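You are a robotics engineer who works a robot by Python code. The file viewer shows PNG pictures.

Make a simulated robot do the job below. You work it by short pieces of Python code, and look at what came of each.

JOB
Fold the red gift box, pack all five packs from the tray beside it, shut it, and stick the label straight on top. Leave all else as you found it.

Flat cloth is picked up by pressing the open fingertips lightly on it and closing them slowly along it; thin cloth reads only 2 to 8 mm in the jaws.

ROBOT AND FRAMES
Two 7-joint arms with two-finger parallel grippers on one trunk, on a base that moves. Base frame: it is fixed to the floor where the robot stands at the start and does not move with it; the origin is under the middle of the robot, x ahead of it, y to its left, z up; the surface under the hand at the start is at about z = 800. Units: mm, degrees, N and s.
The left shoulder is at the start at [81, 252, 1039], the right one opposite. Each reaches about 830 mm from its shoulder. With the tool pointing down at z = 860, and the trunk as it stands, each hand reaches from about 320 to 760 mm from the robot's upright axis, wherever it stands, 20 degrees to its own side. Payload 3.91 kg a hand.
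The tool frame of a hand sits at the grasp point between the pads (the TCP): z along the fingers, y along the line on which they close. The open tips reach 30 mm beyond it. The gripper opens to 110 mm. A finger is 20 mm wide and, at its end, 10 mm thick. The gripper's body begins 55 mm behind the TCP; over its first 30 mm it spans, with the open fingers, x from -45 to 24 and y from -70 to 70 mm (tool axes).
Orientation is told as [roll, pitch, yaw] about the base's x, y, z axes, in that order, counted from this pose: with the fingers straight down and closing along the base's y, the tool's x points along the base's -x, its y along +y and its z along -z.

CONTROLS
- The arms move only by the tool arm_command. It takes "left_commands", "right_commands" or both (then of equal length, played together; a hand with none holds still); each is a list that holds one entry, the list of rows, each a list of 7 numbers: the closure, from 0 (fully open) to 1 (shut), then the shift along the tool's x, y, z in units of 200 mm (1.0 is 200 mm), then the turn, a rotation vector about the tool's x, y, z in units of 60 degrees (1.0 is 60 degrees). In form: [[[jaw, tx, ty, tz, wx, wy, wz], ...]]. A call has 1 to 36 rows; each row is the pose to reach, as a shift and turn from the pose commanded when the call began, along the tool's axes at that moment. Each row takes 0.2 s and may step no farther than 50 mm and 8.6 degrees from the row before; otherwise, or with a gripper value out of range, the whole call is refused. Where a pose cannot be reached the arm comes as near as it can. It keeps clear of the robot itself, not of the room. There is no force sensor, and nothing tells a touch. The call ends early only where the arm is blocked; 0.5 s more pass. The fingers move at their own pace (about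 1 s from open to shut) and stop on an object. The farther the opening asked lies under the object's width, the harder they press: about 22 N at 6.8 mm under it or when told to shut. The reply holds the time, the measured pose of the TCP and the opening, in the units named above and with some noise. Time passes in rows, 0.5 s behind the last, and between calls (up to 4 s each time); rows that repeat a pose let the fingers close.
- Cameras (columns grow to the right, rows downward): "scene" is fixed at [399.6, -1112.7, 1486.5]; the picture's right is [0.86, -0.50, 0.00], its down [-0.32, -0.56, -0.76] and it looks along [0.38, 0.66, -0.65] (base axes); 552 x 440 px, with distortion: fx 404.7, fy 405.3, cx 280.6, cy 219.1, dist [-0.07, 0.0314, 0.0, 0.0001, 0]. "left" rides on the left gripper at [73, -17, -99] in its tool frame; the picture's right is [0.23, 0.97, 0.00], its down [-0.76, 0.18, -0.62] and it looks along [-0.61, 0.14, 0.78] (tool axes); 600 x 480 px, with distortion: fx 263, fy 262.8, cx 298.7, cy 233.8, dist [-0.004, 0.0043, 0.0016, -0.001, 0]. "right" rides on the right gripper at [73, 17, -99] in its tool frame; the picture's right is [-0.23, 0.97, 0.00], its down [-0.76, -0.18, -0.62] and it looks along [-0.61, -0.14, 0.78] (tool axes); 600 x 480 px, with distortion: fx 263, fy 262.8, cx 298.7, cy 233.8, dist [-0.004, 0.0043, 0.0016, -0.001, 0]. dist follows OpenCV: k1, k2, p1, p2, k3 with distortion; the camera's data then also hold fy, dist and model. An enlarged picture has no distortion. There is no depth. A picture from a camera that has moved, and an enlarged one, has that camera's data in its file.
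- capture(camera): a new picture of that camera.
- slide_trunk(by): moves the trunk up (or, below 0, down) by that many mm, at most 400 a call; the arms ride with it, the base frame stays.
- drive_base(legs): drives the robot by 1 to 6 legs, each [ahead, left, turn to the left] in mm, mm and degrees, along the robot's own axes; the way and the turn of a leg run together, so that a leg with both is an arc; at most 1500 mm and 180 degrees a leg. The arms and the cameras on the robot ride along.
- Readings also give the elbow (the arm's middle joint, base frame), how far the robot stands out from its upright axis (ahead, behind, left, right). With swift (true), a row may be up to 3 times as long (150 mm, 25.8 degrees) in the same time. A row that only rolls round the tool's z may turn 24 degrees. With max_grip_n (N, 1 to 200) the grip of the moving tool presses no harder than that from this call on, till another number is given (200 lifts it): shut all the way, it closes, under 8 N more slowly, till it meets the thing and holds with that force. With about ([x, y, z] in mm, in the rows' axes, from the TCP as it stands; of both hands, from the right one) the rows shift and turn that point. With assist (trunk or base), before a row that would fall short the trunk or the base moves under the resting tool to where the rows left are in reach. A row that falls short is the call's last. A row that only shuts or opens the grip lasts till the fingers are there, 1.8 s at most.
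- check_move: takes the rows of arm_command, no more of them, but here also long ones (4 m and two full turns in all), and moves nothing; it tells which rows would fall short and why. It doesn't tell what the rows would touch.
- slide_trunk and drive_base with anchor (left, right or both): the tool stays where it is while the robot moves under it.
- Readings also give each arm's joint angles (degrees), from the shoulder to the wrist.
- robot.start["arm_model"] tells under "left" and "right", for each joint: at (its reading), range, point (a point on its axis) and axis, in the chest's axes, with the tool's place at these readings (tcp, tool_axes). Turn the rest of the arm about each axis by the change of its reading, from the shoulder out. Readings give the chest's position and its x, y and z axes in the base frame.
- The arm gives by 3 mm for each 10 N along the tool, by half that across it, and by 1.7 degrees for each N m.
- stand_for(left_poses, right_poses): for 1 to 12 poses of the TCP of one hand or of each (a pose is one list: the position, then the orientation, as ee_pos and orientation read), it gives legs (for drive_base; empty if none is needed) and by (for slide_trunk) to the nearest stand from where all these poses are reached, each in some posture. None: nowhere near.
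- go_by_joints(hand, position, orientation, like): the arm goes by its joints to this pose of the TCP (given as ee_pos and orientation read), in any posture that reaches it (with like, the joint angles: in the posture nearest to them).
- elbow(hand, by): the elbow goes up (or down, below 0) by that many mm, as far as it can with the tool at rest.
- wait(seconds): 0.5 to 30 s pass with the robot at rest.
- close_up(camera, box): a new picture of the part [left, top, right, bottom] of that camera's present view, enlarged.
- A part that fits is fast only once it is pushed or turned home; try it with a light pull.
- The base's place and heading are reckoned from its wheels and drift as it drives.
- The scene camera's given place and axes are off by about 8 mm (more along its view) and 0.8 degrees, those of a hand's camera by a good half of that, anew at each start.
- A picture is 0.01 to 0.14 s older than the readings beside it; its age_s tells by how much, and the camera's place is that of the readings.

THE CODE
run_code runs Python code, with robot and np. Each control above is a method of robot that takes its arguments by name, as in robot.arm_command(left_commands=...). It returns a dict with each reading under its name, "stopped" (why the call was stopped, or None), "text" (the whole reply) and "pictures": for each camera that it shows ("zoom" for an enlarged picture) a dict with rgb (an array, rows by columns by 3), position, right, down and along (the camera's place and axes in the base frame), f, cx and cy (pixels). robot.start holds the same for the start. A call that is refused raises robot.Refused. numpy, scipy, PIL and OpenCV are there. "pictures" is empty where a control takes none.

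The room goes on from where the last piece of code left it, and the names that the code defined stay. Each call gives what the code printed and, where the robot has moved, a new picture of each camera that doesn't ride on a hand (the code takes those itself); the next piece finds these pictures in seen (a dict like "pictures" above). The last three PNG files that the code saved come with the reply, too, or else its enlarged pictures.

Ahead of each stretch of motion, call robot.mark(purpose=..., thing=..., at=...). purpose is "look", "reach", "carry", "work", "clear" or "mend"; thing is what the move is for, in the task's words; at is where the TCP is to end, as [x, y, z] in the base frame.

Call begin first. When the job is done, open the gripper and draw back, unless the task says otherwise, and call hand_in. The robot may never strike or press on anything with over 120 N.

Request:
begin()

```text
The code runs in /workdir/runs/start0.
time: 0.0
left_ee_pos: [498.6, -4.0, 979.1]
left_orientation: [0.0, -0.1, 0.0]
left_width: 109.8
left_joint angles: [127.4, 8.8, -72.2, 86.5, -87.2, 108.5, -101.2]
left_elbow: [415.0, 275.4, 1070.4]
right_ee_pos: [387.1, -399.5, 1026.8]
right_orientation: [0.0, -0.1, 0.1]
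right_width: 110.0
right_joint angles: [31.3, 116.9, 19.1, 117.6, 121.2, -90.8, 33.0]
right_elbow: [113.7, -542.1, 1196.2]
trunk travel left (down, up): [-300.0, 214.0]
robot x, y, heading: [-1.7, 1.2, -0.2]
stands out: [544.0, 316.0, 343.0, 624.0]
chest position: [64.0, 0.5, 1049.6]
chest axes: [[0.8328, 0.0, -0.5536], [0.0, 1.0, 0.0], [0.5536, 0.0, 0.8328]]
at 0 s; pictures: scene
```

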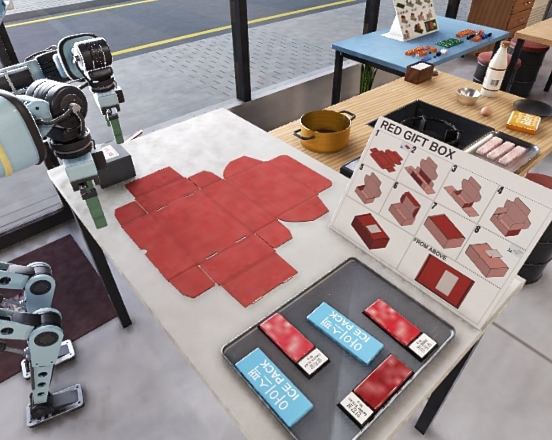

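```python
from PIL import Image
import cv2
print(robot.start.keys())
print(robot.start['arm_model'])
def save(p,name):
    Image.fromarray(p['rgb']).save(name)
r=robot.close_up(camera='scene',box=[330,105,552,335]); save(r['pictures']['zoom'],'a.png'); print(r['pictures']['zoom']['rgb'].shape)
r=robot.close_up(camera='scene',box=[100,130,345,325]); save(r['pictures']['zoom'],'b.png')
r=robot.close_up(camera='scene',box=[210,250,480,440]); save(r['pictures']['zoom'],'c.png')
print({k:v for k,v in r['pictures']['zoom'].items() if k!='rgb'})
```

```text
dict_keys(['stopped', 'text', 'time', 'left_ee_pos', 'left_orientation', 'left_width', 'left_joint angles', 'left_elbow', 'right_ee_pos', 'right_orientation', 'right_width', 'right_joint angles', 'right_elbow', 'trunk travel left (down, up)', 'robot x, y, heading', 'stands out', 'chest position', 'chest axes', 'pictures', 'arm_model'])
{'left': {'at': [127.43, 8.81, -72.23, 86.54, -87.17, 108.52, -101.21], 'range': [[-66.0, 170.0], [-23.0, 147.0], [-147.0, 147.0], [2.0, 144.0], [-164.0, 164.0], [-115.0, 115.0], [-172.0, 172.0]], 'point': [[20.0, 182.0, 0.0], [20.0, 252.0, 0.0], [98.4, 267.3, 60.0], [279.1, 274.8, 209.8], [300.5, 189.6, 263.2], [295.9, -4.7, 339.8], [326.4, -4.7, 294.0]], 'axis': [[0.0, -1.0, 0.0], [-0.6078, 0.0, 0.7941], [-0.7847, -0.1532, -0.6006], [0.6159, -0.3016, -0.7278], [0.0221, 0.9301, -0.3667], [0.8169, 0.1947, 0.5429], [-0.5535, 0.0, 0.8329]], 'slides': [False, False, False, False, False, False, False], 'tcp': [401.1, -4.7, 181.6], 'tool_axes': [[-0.8329, -0.0003, -0.5535], [-0.0002, 1.0, -0.0001], [0.5535, 0.0, -0.8329]]}, 'right': {'at': [31.31, 116.89, 19.09, 117.58, 121.17, -90.84, 32.96], 'range': [[-66.0, 170.0], [-23.0, 147.0], [-147.0, 147.0], [2.0, 144.0], [-164.0, 164.0], [-115.0, 115.0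], [-172.0, 172.0]], 'point': [[20.0, -182.0, 0.0], [20.0, -252.0, 0.0], [-3.5, -341.0, 38.6], [-38.6, -544.4, 150.8], [32.1, -512.6, 218.3], [176.3, -398.9, 318.0], [206.8, -398.9, 272.2]], 'axis': [[0.0, -1.0, 0.0], [-0.8544, 0.0, -0.5197], [-0.2351, -0.8918, 0.3865], [-0.7173, 0.4275, 0.5502], [0.6902, 0.544, 0.4772], [0.4528, -0.839, 0.3016], [0.5543, 0.0, -0.8323]], 'slides': [False, False, False, False, False, False, False], 'tcp': [281.6, -398.9, 159.8], 'tool_axes': [[-0.8323, 0.0, -0.5543], [0.0, 1.0, 0.0001], [0.5543, 0.0, -0.8323]]}}
(443, 552, 3)
{'position': array([  399.6, -1112.7,  1486.5]), 'right': array([ 0.8647, -0.5023,  0.    ]), 'down': array([-0.3249, -0.5594, -0.7626]), 'along': array([ 0.383 ,  0.6594, -0.6469]), 'f': 805.0, 'cx': 143.3, 'cy': -25.5, 'age_s': 0.098}
at 0 s; pictures: a.png, b.png, c.png
```

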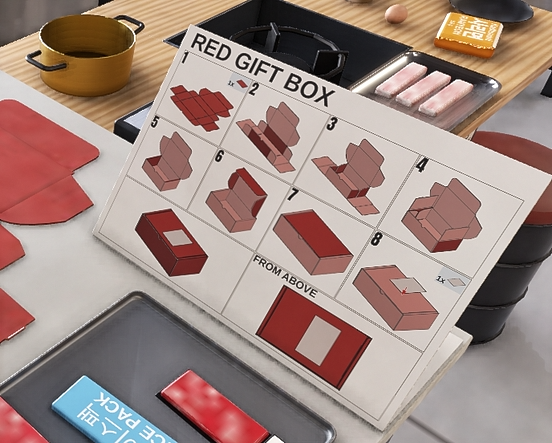

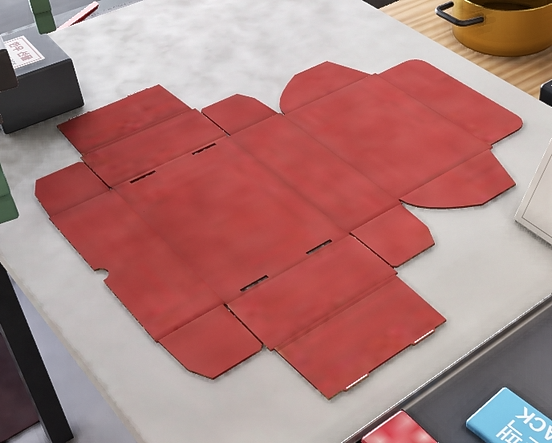

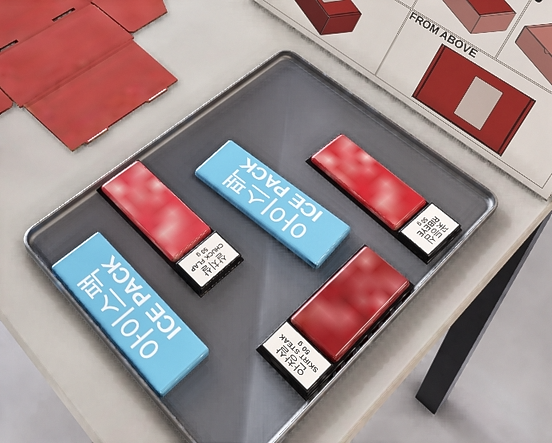

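```python
def zoom(cam,box,name,scale=None):
    r=robot.close_up(camera=cam,box=box); p=r['pictures']['zoom']
    im=Image.fromarray(p['rgb'])
    if scale: im=im.resize((int(im.width*scale),int(im.height*scale)),Image.LANCZOS)
    im.save(name); return p
zoom('scene',[360,125,460,205],'a.png',2)
zoom('scene',[440,160,552,260],'b.png',2)
zoom('scene',[335,165,435,255],'c.png',2)
```

```text
at 0 s; pictures: a.png, b.png, c.png
```

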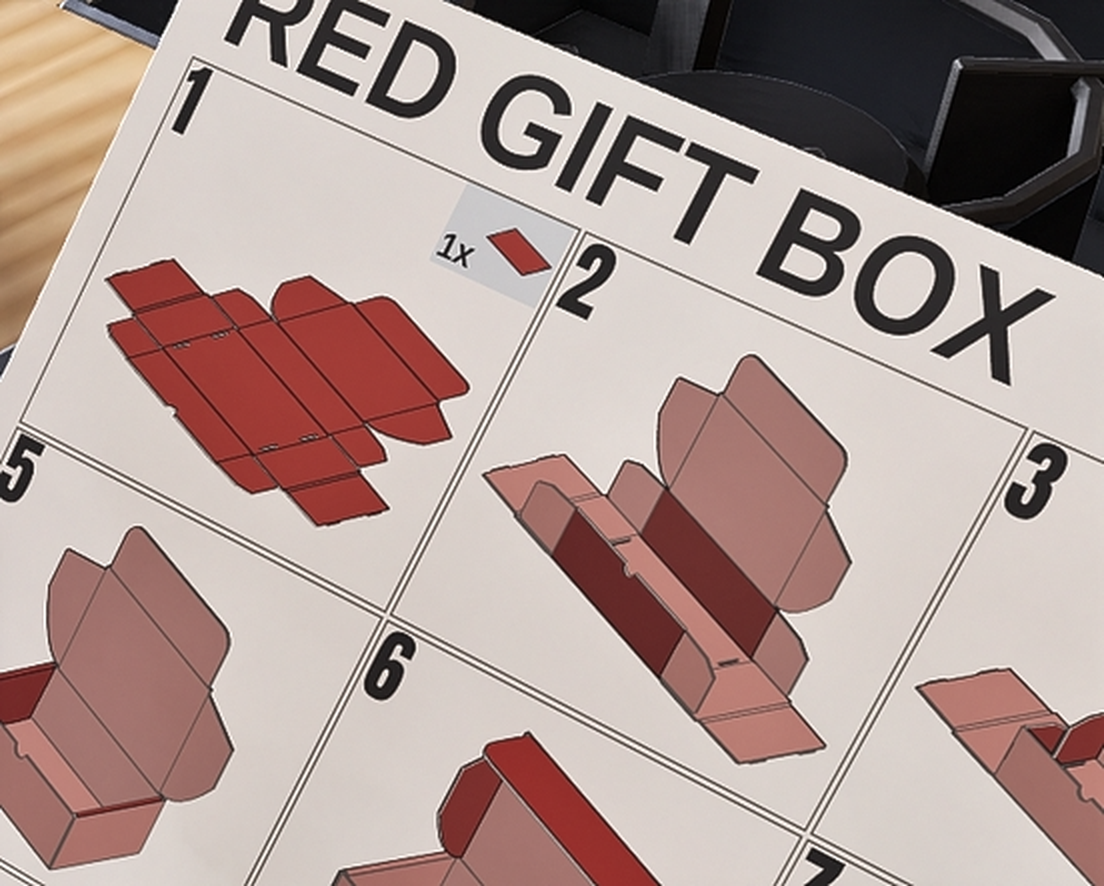

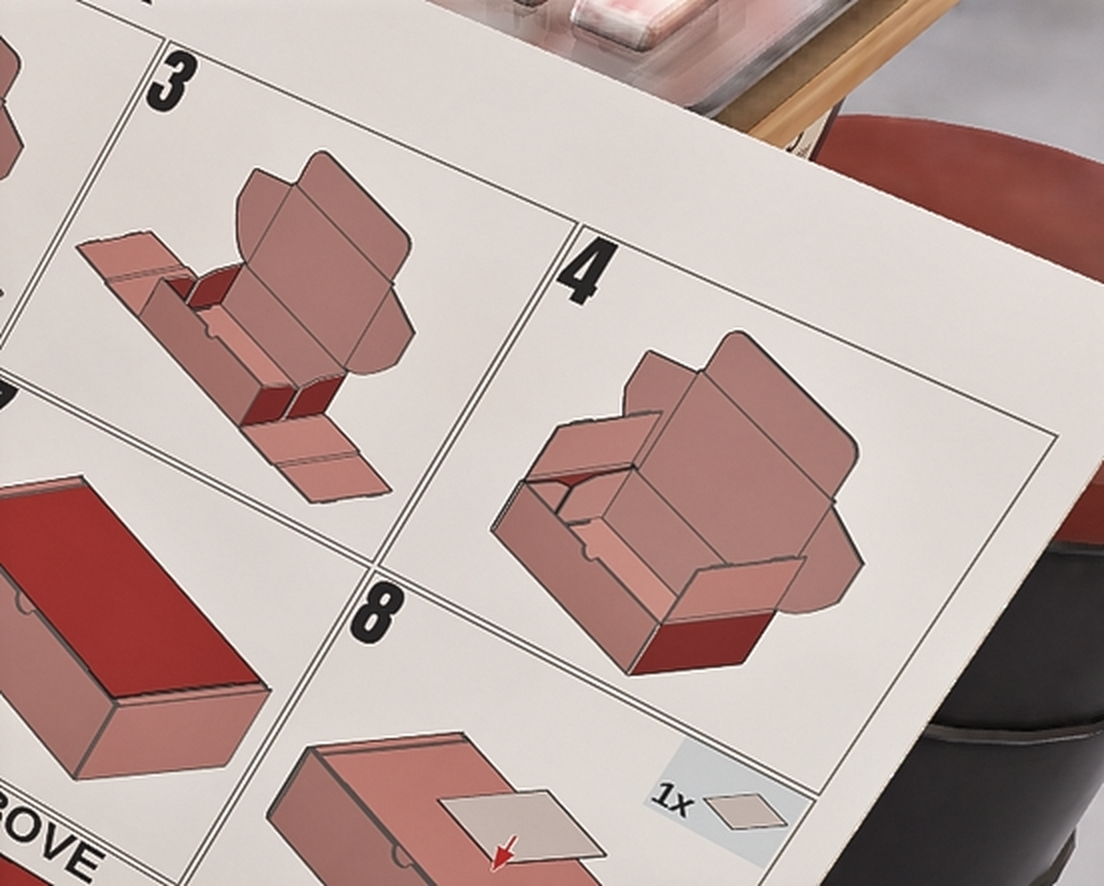

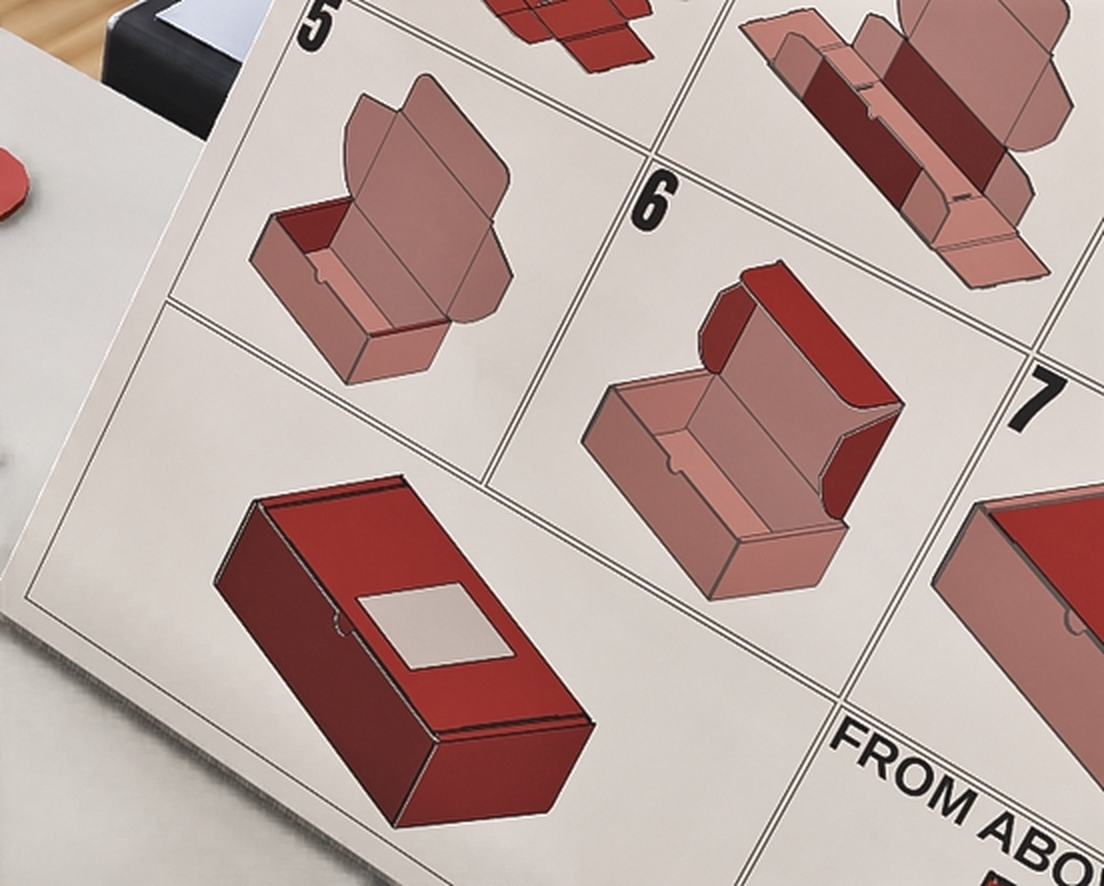

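```python
zoom('scene',[405,205,525,320],'a.png',2)
L0=robot.capture(camera='left')['pictures']['left']; R0=robot.capture(camera='right')['pictures']['right']
Image.fromarray(L0['rgb']).resize((1200,960),Image.LANCZOS).save('b.png')
Image.fromarray(R0['rgb']).resize((1200,960),Image.LANCZOS).save('c.png')
print({k:v for k,v in L0.items() if k!='rgb'})
print({k:v for k,v in R0.items() if k!='rgb'})
S0=robot.capture(camera='scene')['pictures']['scene']
print({k:v for k,v in S0.items() if k!='rgb'})
```

```text
{'position': array([ 425.5,  -21.6, 1077. ]), 'right': array([-2.273e-01,  9.738e-01,  3.000e-04]), 'down': array([0.7606, 0.1773, 0.6244]), 'along': array([ 0.6081,  0.1422, -0.781 ]), 'f': 263.0, 'cx': 298.7, 'cy': 233.8, 'fy': 262.8, 'dist': array([-0.004 ,  0.0043,  0.0016, -0.001 ,  0.    ]), 'model': 'radial', 'age_s': 0.105}
{'position': array([ 313.7, -380.6, 1125.2]), 'right': array([0.2274, 0.9738, 0.0012]), 'down': array([ 0.7613, -0.1785,  0.6233]), 'along': array([ 0.6072, -0.1408, -0.782 ]), 'f': 263.0, 'cx': 298.7, 'cy': 233.8, 'fy': 262.8, 'dist': array([-0.004 ,  0.0043,  0.0016, -0.001 ,  0.    ]), 'model': 'radial', 'age_s': 0.103}
{'position': array([  399.6, -1112.7,  1486.5]), 'right': array([ 0.8647, -0.5023,  0.    ]), 'down': array([-0.3249, -0.5594, -0.7626]), 'along': array([ 0.383 ,  0.6594, -0.6469]), 'f': 404.7, 'cx': 280.6, 'cy': 219.1, 'fy': 405.3, 'dist': array([-0.07  ,  0.0314,  0.    ,  0.0001,  0.    ]), 'model': 'radial', 'age_s': 0.098}
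at 0 s; pictures: a.png, b.png, c.png
```

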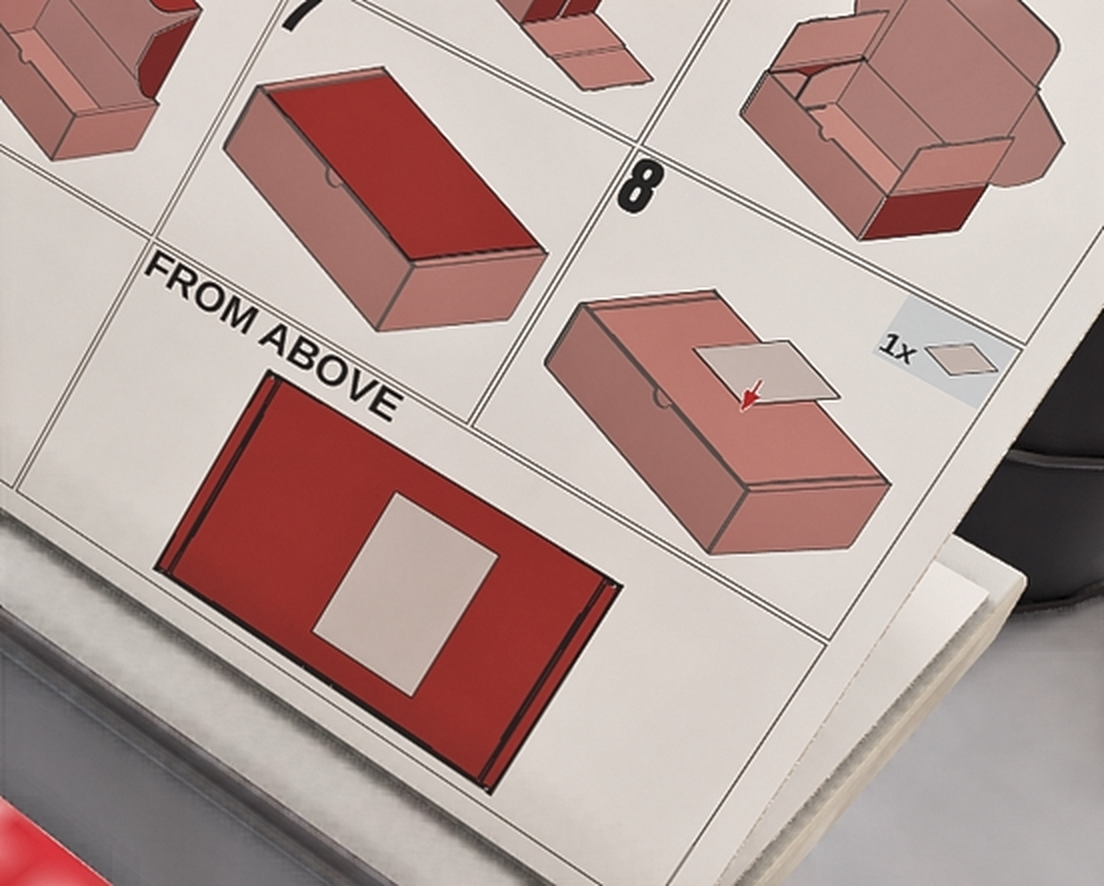

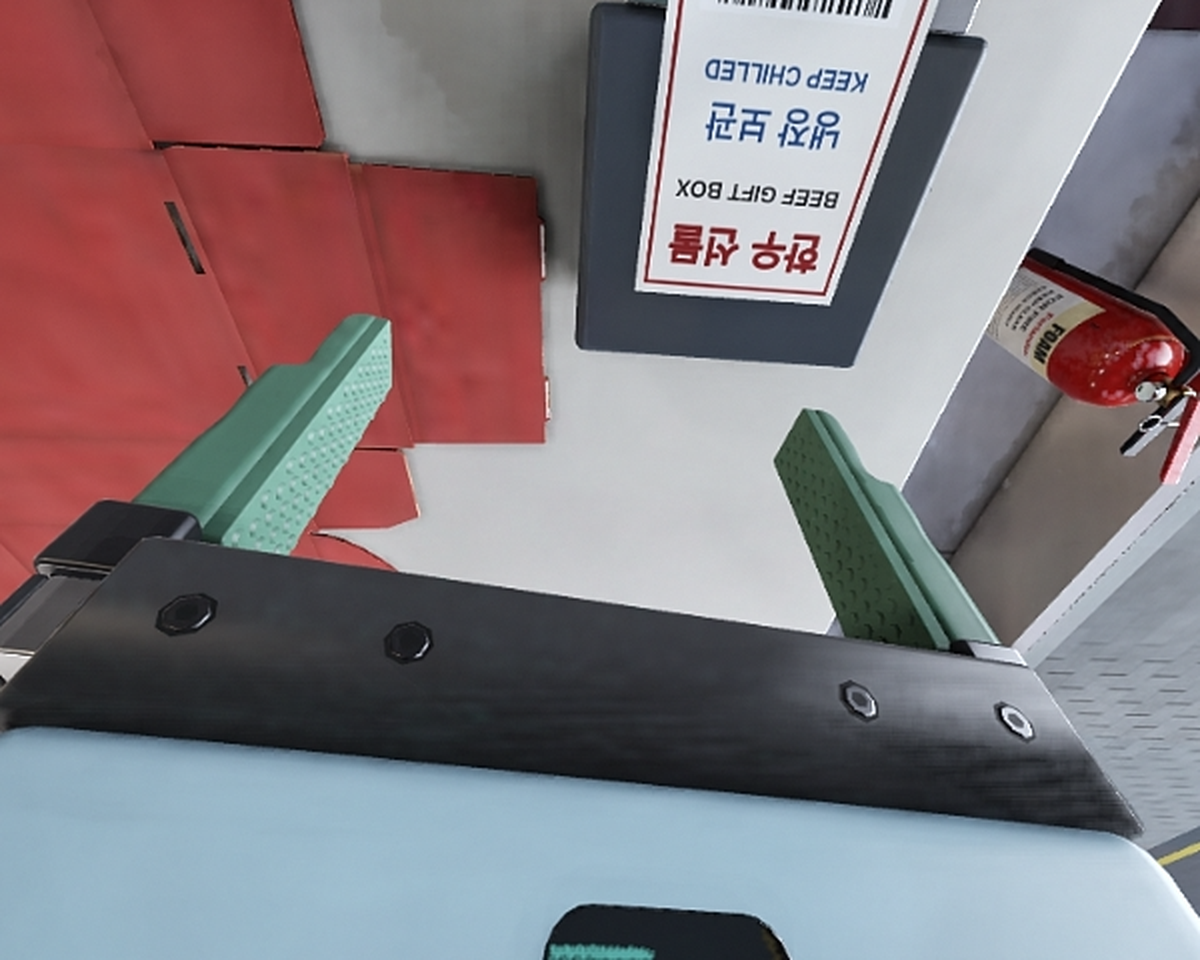

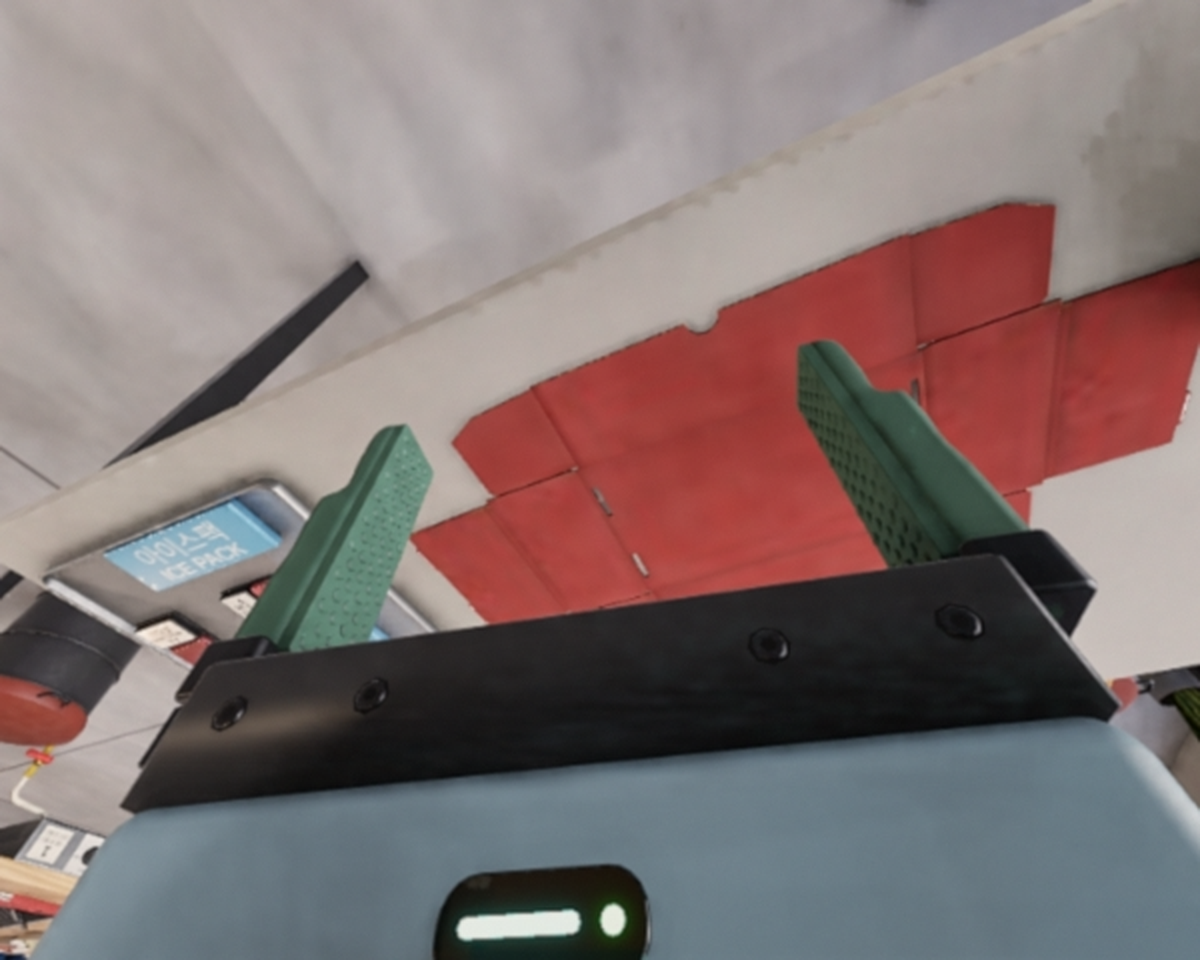

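```python
import numpy as np, cv2
from PIL import Image, ImageDraw
from scipy.spatial.transform import Rotation as Rot
def camK(p):
    K=np.array([[p['f'],0,p['cx']],[0,p.get('fy',p['f']),p['cy']],[0,0,1.]])
    d=np.array(p.get('dist',np.zeros(5)),float)
    R=np.array([p['right'],p['down'],p['along']],float)
    return K,d,R,np.array(p['position'],float)
def proj(p,X):
    K,d,R,t=camK(p); X=np.atleast_2d(np.array(X,float))
    c=(X-t)@R.T; x=c[:,0]/c[:,2]; y=c[:,1]/c[:,2]
    r2=x*x+y*y; k=1+d[0]*r2+d[1]*r2**2+d[4]*r2**3
    xd=x*k+2*d[2]*x*y+d[3]*(r2+2*x*x); yd=y*k+d[2]*(r2+2*y*y)+2*d[3]*x*y
    uv=np.stack([K[0,0]*xd+K[0,2],K[1,1]*yd+K[1,2]],1)
    uv[c[:,2]<=1]=-1e4
    return uv
def ray(p,uv):
    K,d,R,t=camK(p)
    n=cv2.undistortPoints(np.array(uv,float).reshape(-1,1,2),K,d).reshape(-1,2)
    v=np.c_[n,np.ones(len(n))]@R
    return t,v/np.linalg.norm(v,axis=1,keepdims=True)
def onz(p,uv,z):
    t,v=ray(p,uv); return t+v*((z-t[2])/v[:,2])[:,None]
def tri(obs):
    A=np.zeros((3,3));b=np.zeros(3);rs=[]
    for p,uv in obs:
        t,v=ray(p,uv);v=v[0];M=np.eye(3)-np.outer(v,v);A+=M;b+=M@t;rs.append((t,M))
    X=np.linalg.solve(A,b)
    return X,[round(float(np.linalg.norm(M@(X-t))),1) for t,M in rs]
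def ortho(p,z,xr,yr,s=1.5,grid=50,name=None):
    # picture: up=+x, left=+y
    xs=np.arange(xr[1],xr[0],-1/s); ys=np.arange(yr[1],yr[0],-1/s)
    Y,X=np.meshgrid(ys,xs); P=np.stack([X.ravel(),Y.ravel(),np.full(X.size,z)],1)
    uv=proj(p,P).astype(np.float32).reshape(X.shape+(2,))
    im=cv2.remap(p['rgb'],uv[...,0],uv[...,1],cv2.INTER_CUBIC)
    im=np.ascontiguousarray(im)
    if grid:
        ov=im.copy()
        for x in range(int(np.ceil(xr[0]/grid)*grid),int(xr[1]),grid):
            r=int(round((xr[1]-x)*s)); cv2.line(ov,(0,r),(im.shape[1],r),(0,255,255),1); cv2.putText(im,str(x),(2,r-2),0,0.4,(255,255,0),1);cv2.putText(ov,str(x),(2,r-2),0,0.4,(255,255,0),1)
        for y in range(int(np.ceil(yr[0]/grid)*grid),int(yr[1]),grid):
            c=int(round((yr[1]-y)*s)); cv2.line(ov,(c,0),(c,im.shape[0]),(0,255,255),1); cv2.putText(im,str(y),(c+2,12),0,0.4,(255,255,0),1);cv2.putText(ov,str(y),(c+2,12),0,0.4,(255,255,0),1)
        im=cv2.addWeighted(im,0.7,ov,0.3,0)
    if name: Image.fromarray(im).save(name)
    return im
ortho(S0,800,(300,1100),(-1000,250),s=1.0,name='a.png')
ortho(R0,800,(300,900),(-700,200),s=1.3,name='b.png')
ortho(L0,800,(300,900),(-700,200),s=1.3,name='c.png')
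```

```text
at 0 s; pictures: a.png, b.png, c.png
```

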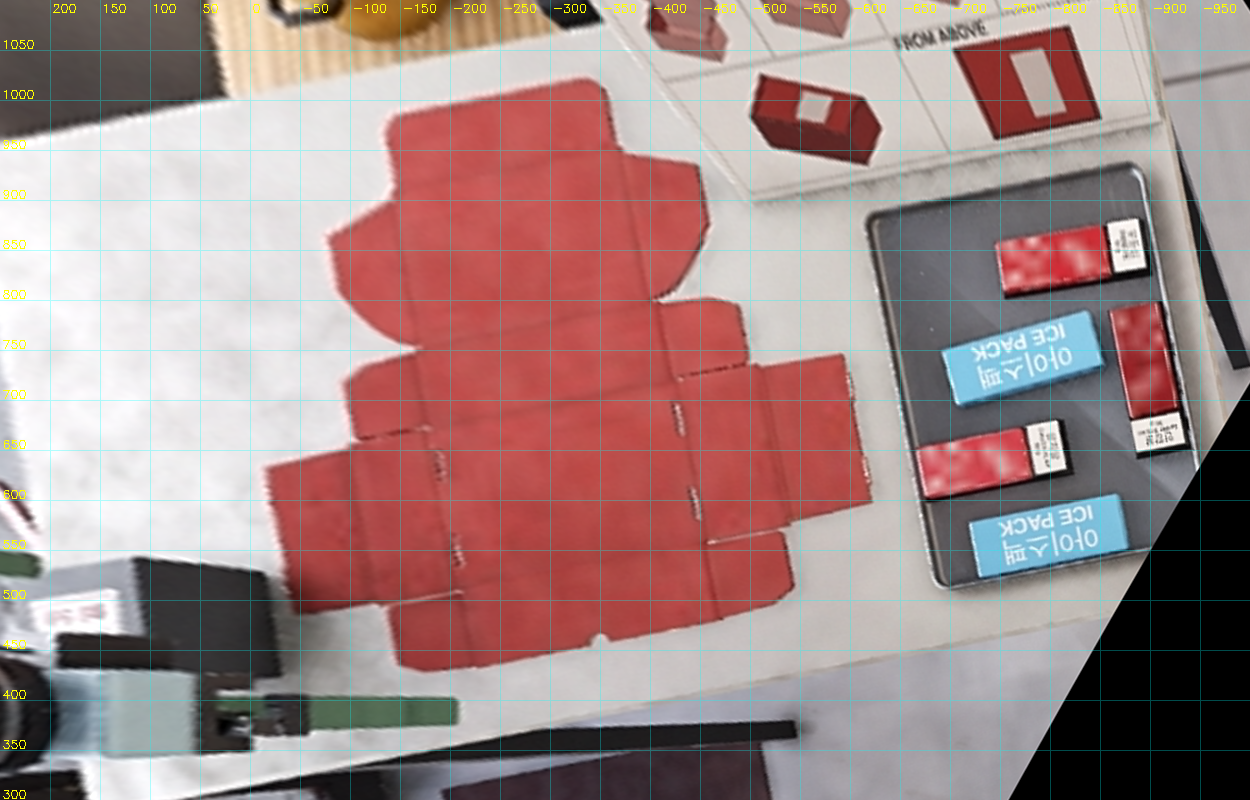

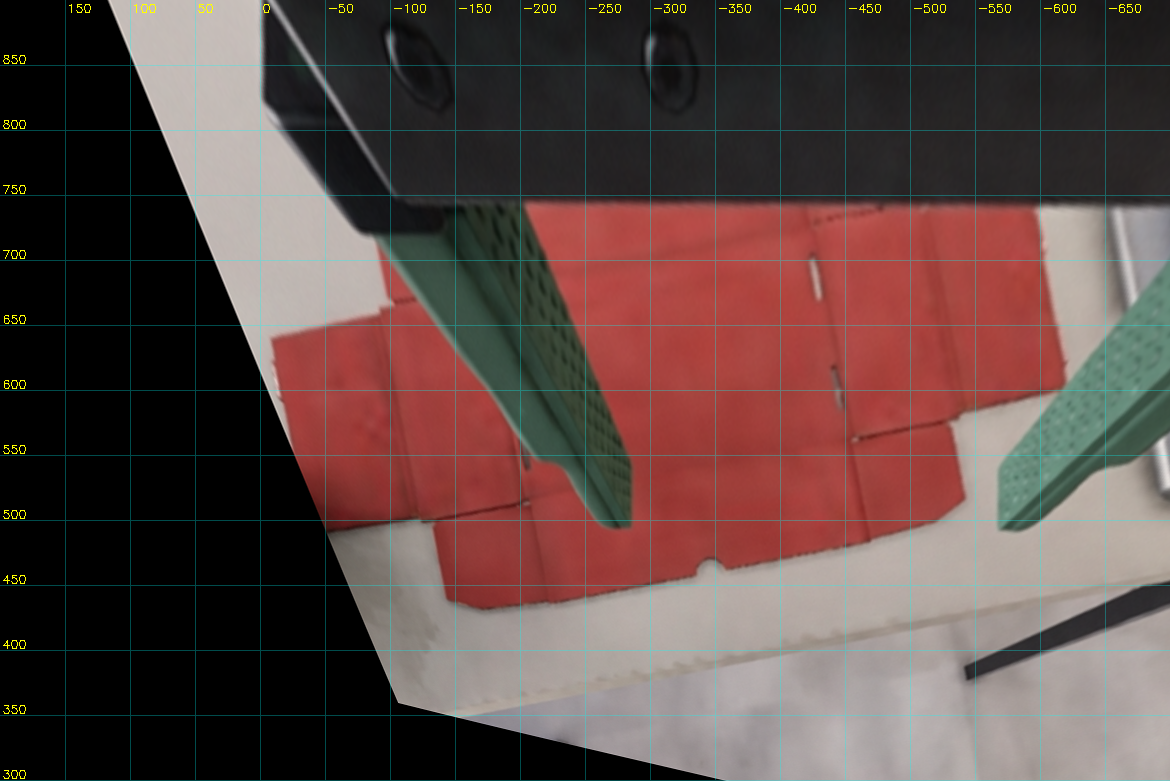

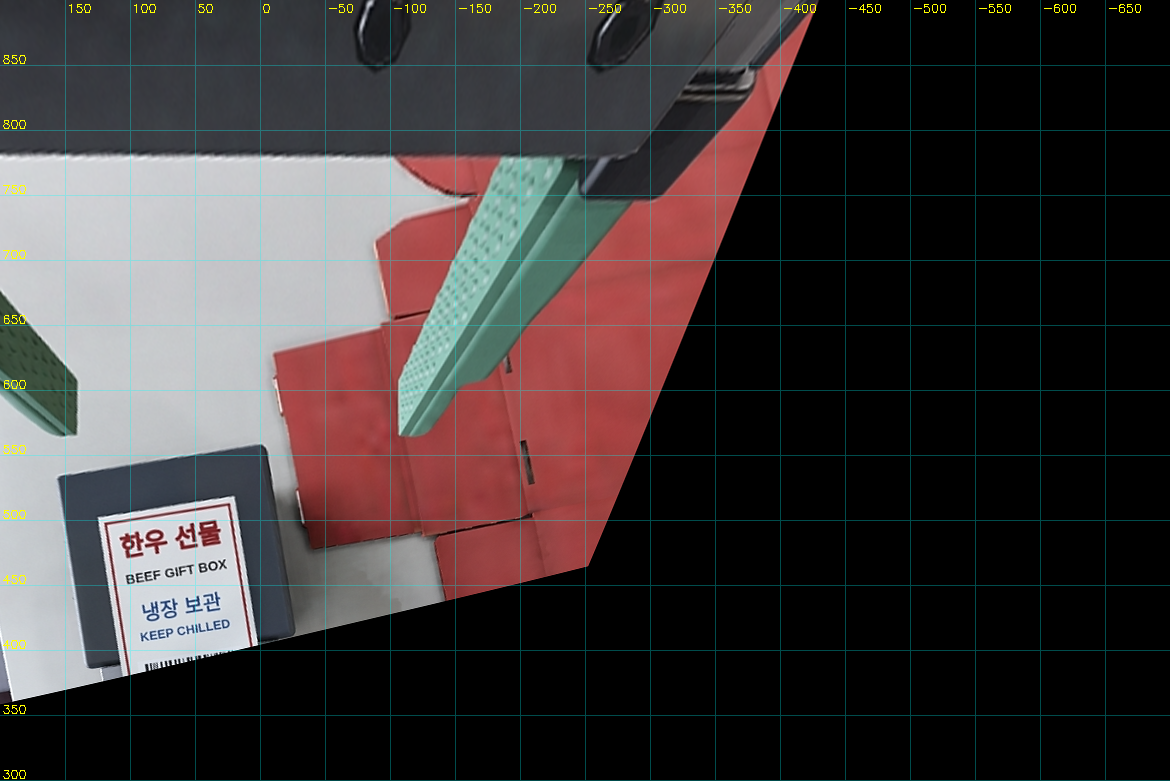

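```python
def tiles(cam,box,n=(3,3),ov=6):
    l,t,r,b=box; out=[]
    w=(r-l)/n[0]; h=(b-t)/n[1]
    W,H=(552,440) if cam=='scene' else (600,480)
    for i in range(n[0]):
        for j in range(n[1]):
            bx=[max(0,int(l+i*w-ov)),max(0,int(t+j*h-ov)),min(W,int(l+(i+1)*w+ov)),min(H,int(t+(j+1)*h+ov))]
            out.append(robot.close_up(camera=cam,box=bx)['pictures']['zoom'])
    return out
def plane_view(ps,O,U,V,ur,vr,s=2,grid=20,name=None):
    # image up=+U, left=+V
    O=np.array(O,float);U=np.array(U,float);V=np.array(V,float)
    us=np.arange(ur[1],ur[0],-1/s); vs=np.arange(vr[1],vr[0],-1/s)
    Vv,Uu=np.meshgrid(vs,us); P=O+Uu.reshape(-1,1)*U+Vv.reshape(-1,1)*V
    im=np.zeros(Uu.shape+(3,),np.uint8); best=np.full(Uu.shape,-1e9)
    if isinstance(ps,dict): ps=[ps]
    for p in ps:
        uv=proj(p,P).astype(np.float32).reshape(Uu.shape+(2,))
        H,W=p['rgb'].shape[:2]
        m=np.minimum(np.minimum(uv[...,0],W-1-uv[...,0]),np.minimum(uv[...,1],H-1-uv[...,1]))
        w=cv2.remap(p['rgb'],uv[...,0],uv[...,1],cv2.INTER_CUBIC)
        sel=(m>0)&(m>best); im[sel]=w[sel]; best[sel]=m[sel]
    if grid:
        ov=im.copy()
        for x in range(int(np.ceil(ur[0]/grid)*grid),int(ur[1]),grid):
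            r=int(round((ur[1]-x)*s)); cv2.line(ov,(0,r),(im.shape[1],r),(0,255,255),1)
            for q in (im,ov): cv2.putText(q,str(x),(2,r-2),0,0.4,(255,255,0),1)
        for y in range(int(np.ceil(vr[0]/grid)*grid),int(vr[1]),grid):
            c=int(round((vr[1]-y)*s)); cv2.line(ov,(c,0),(c,im.shape[0]),(0,255,255),1)
            for q in (im,ov): cv2.putText(q,str(y),(c+2,12),0,0.4,(255,255,0),1)
        im=cv2.addWeighted(im,0.78,ov,0.22,0)
    if name: Image.fromarray(im).save(name)
    return im
T0=tiles('scene',[100,140,345,320],(4,3))
th=np.radians(10.3)
U=np.array([np.cos(th),np.sin(th),0]);V=np.array([-np.sin(th),np.cos(th),0])
plane_view(T0,[615,-318,802],U,V,(-190,420),(-330,330),s=1.9,grid=50,name='a.png')
TR0=tiles('right',[190,90,600,330],(4,3))
plane_view(TR0,[615,-318,802],U,V,(-190,150),(-330,330),s=1.9,grid=50,name='b.png')
zoom('scene',[90,120,165,195],'c.png',2)
```

```text
at 0 s; pictures: a.png, b.png, c.png
```

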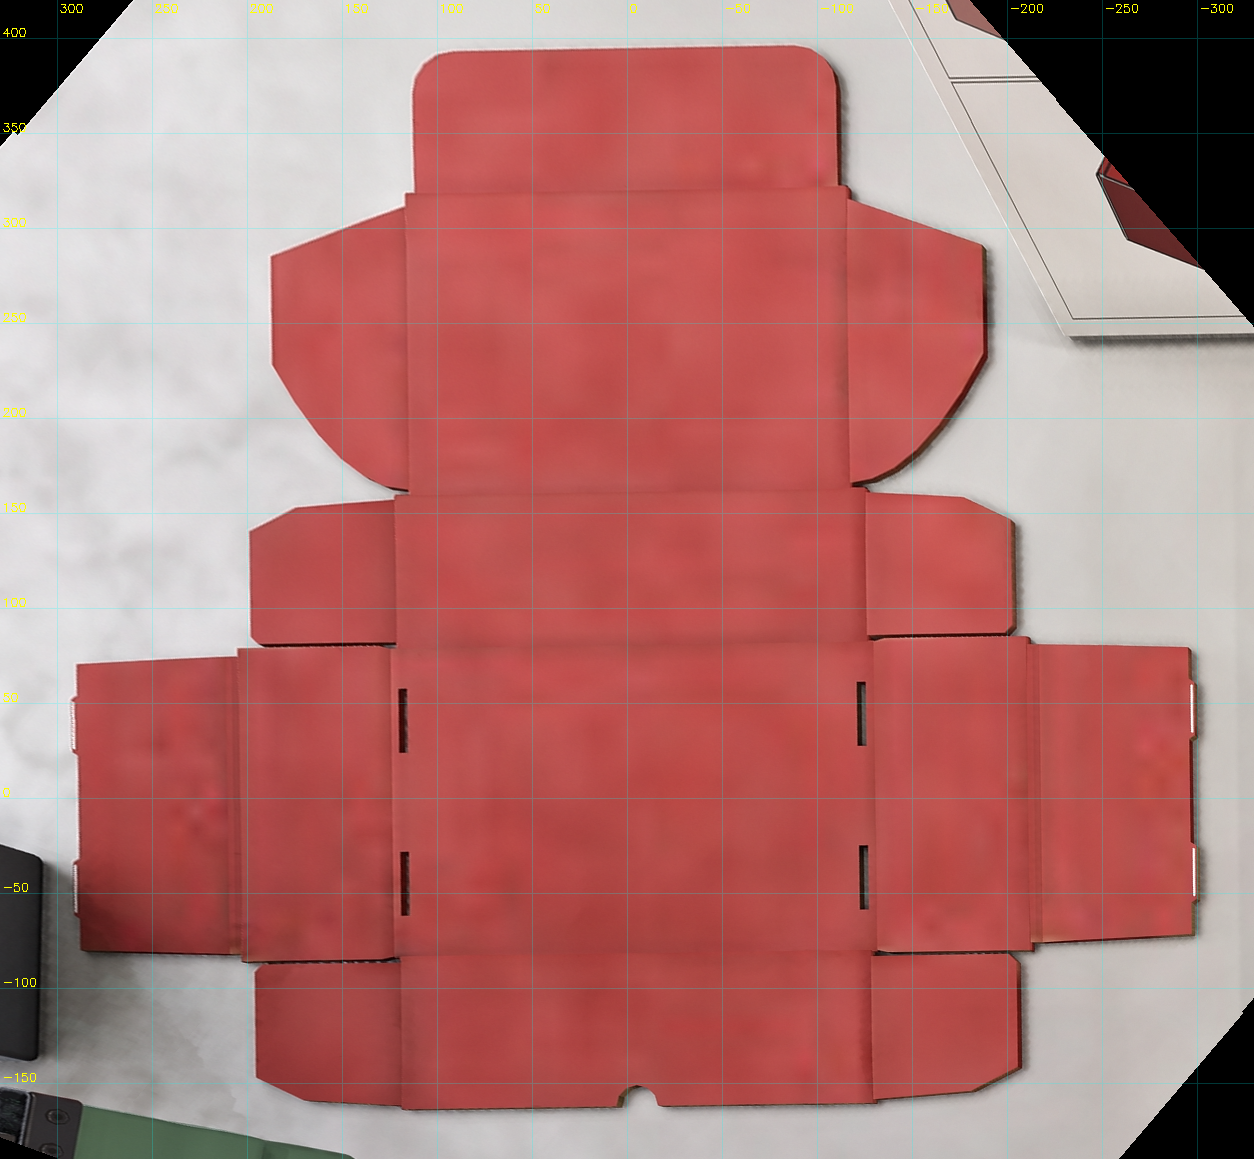

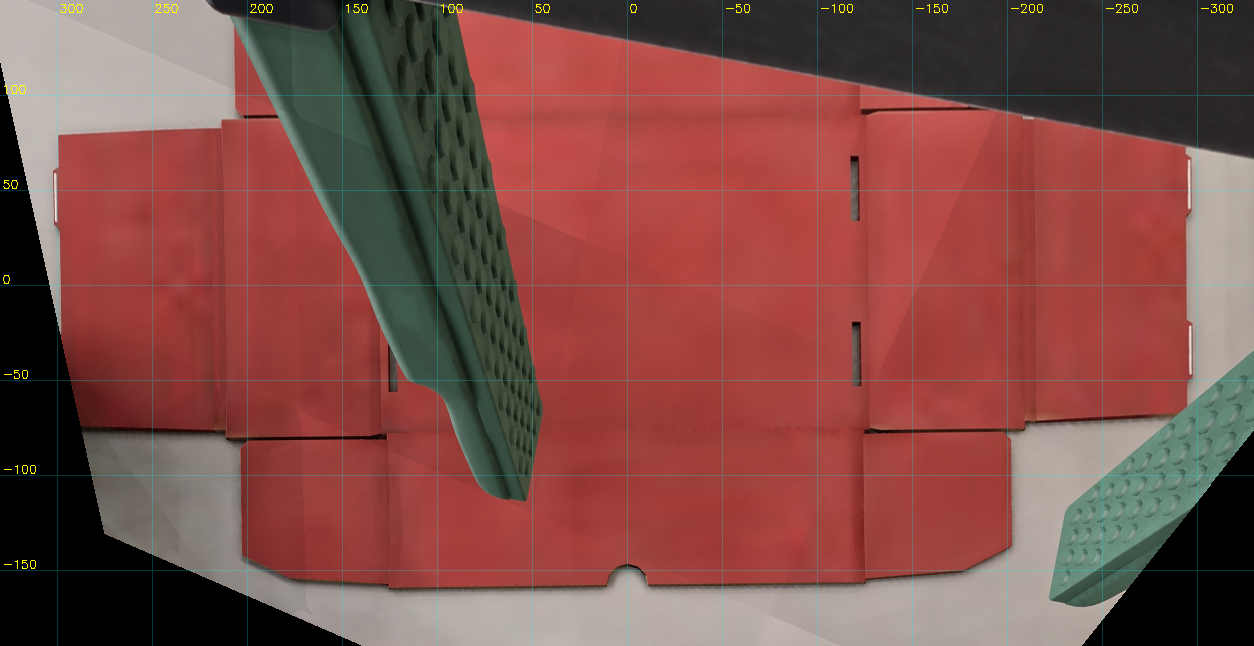

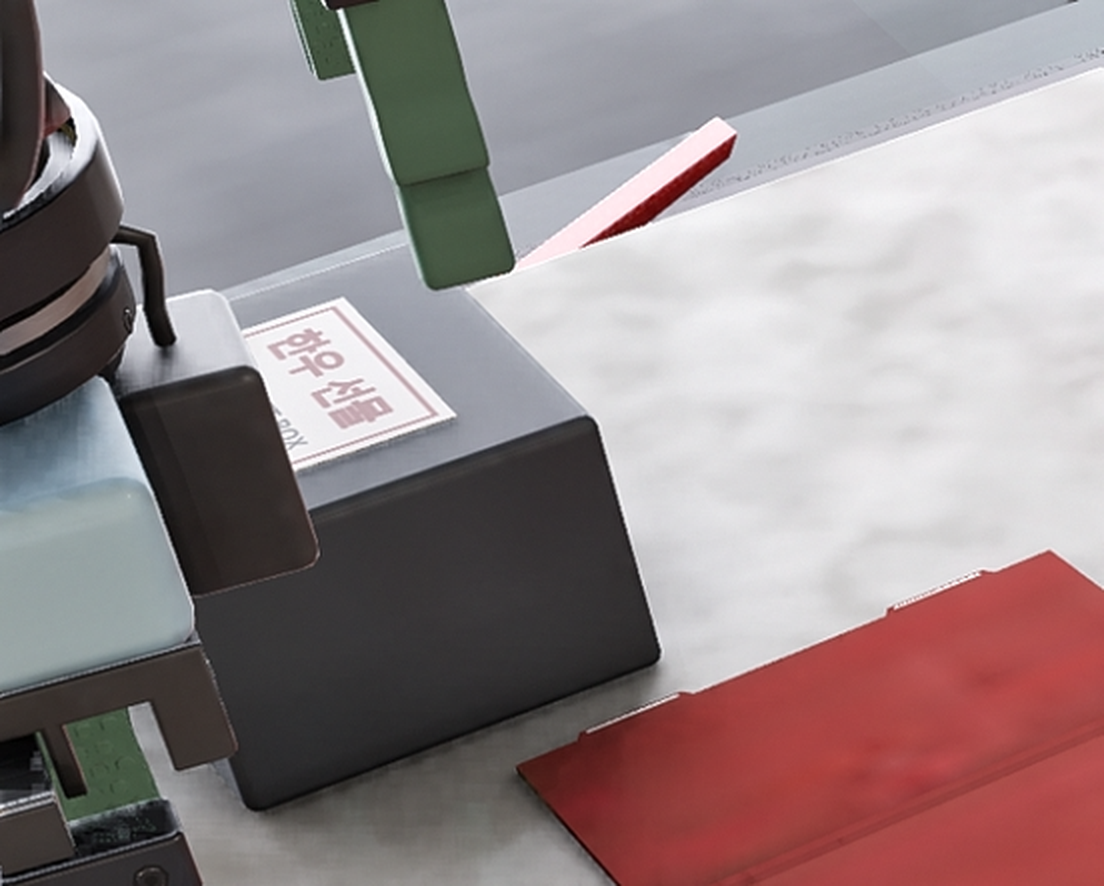

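```python
zoom('scene',[215,262,305,315],'a.png',2)
zoom('scene',[150,255,230,305],'b.png',2)
zoom('left',[140,130,290,250],'c.png',2)
```

```text
at 0 s; pictures: a.png, b.png, c.png
```

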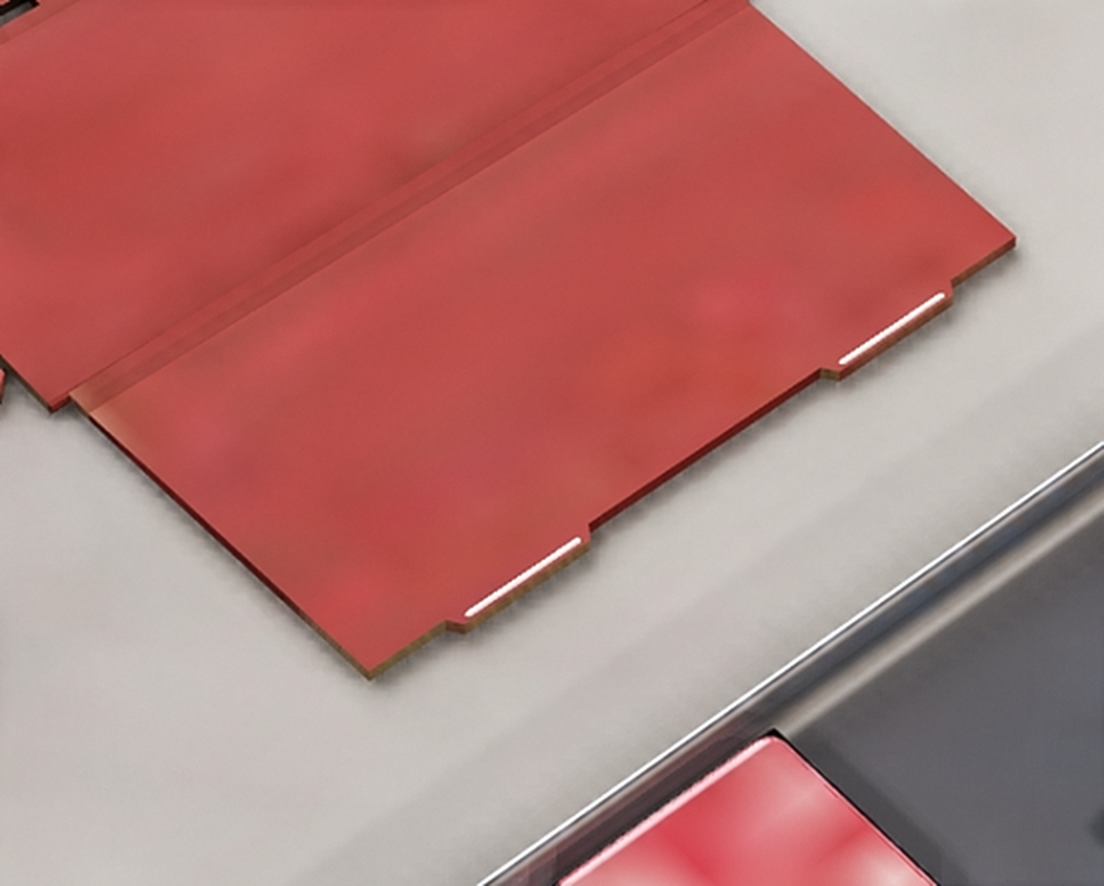

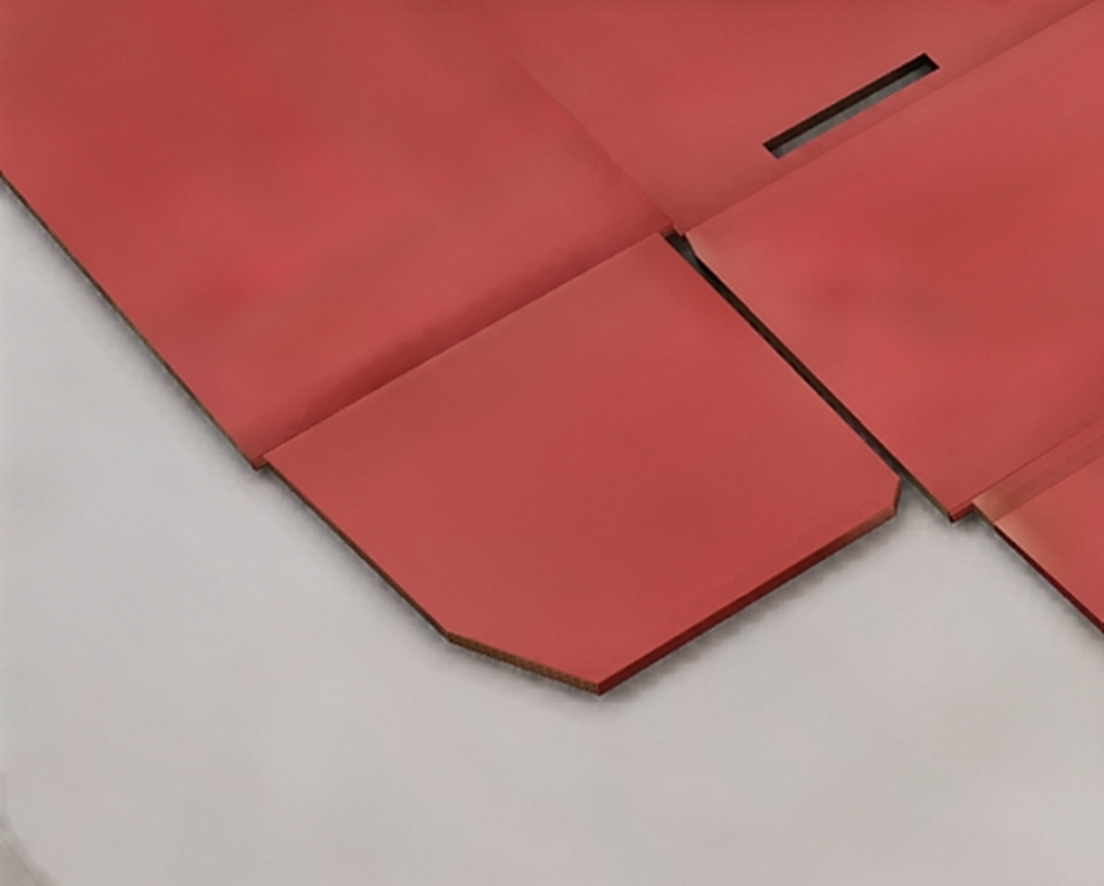

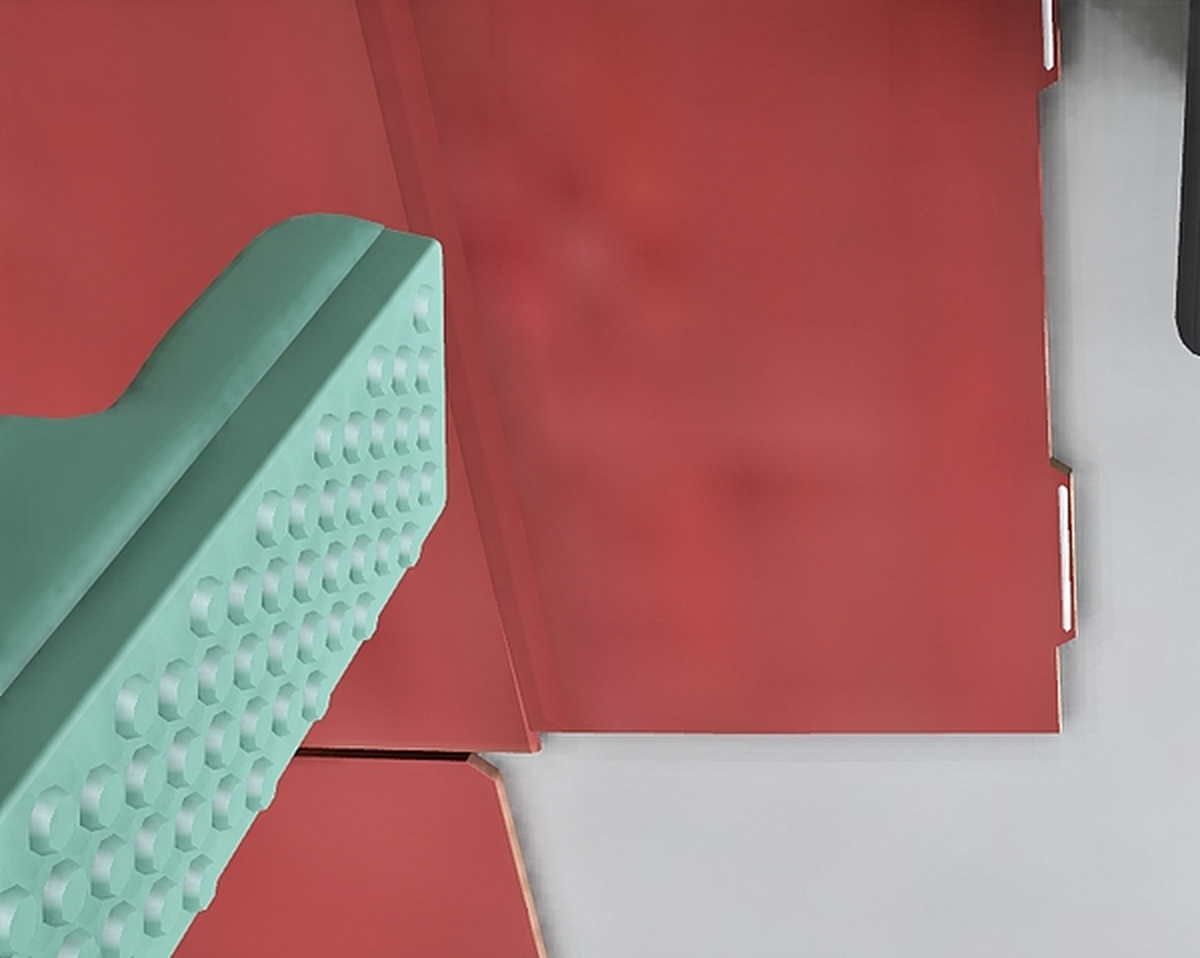

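```python
zoom('scene',[260,165,345,235],'a.png',2)
zoom('scene',[40,110,160,235],'b.png',2)
zoom('right',[290,120,410,210],'c.png',2)
```

```text
at 0 s; pictures: a.png, b.png, c.png
```

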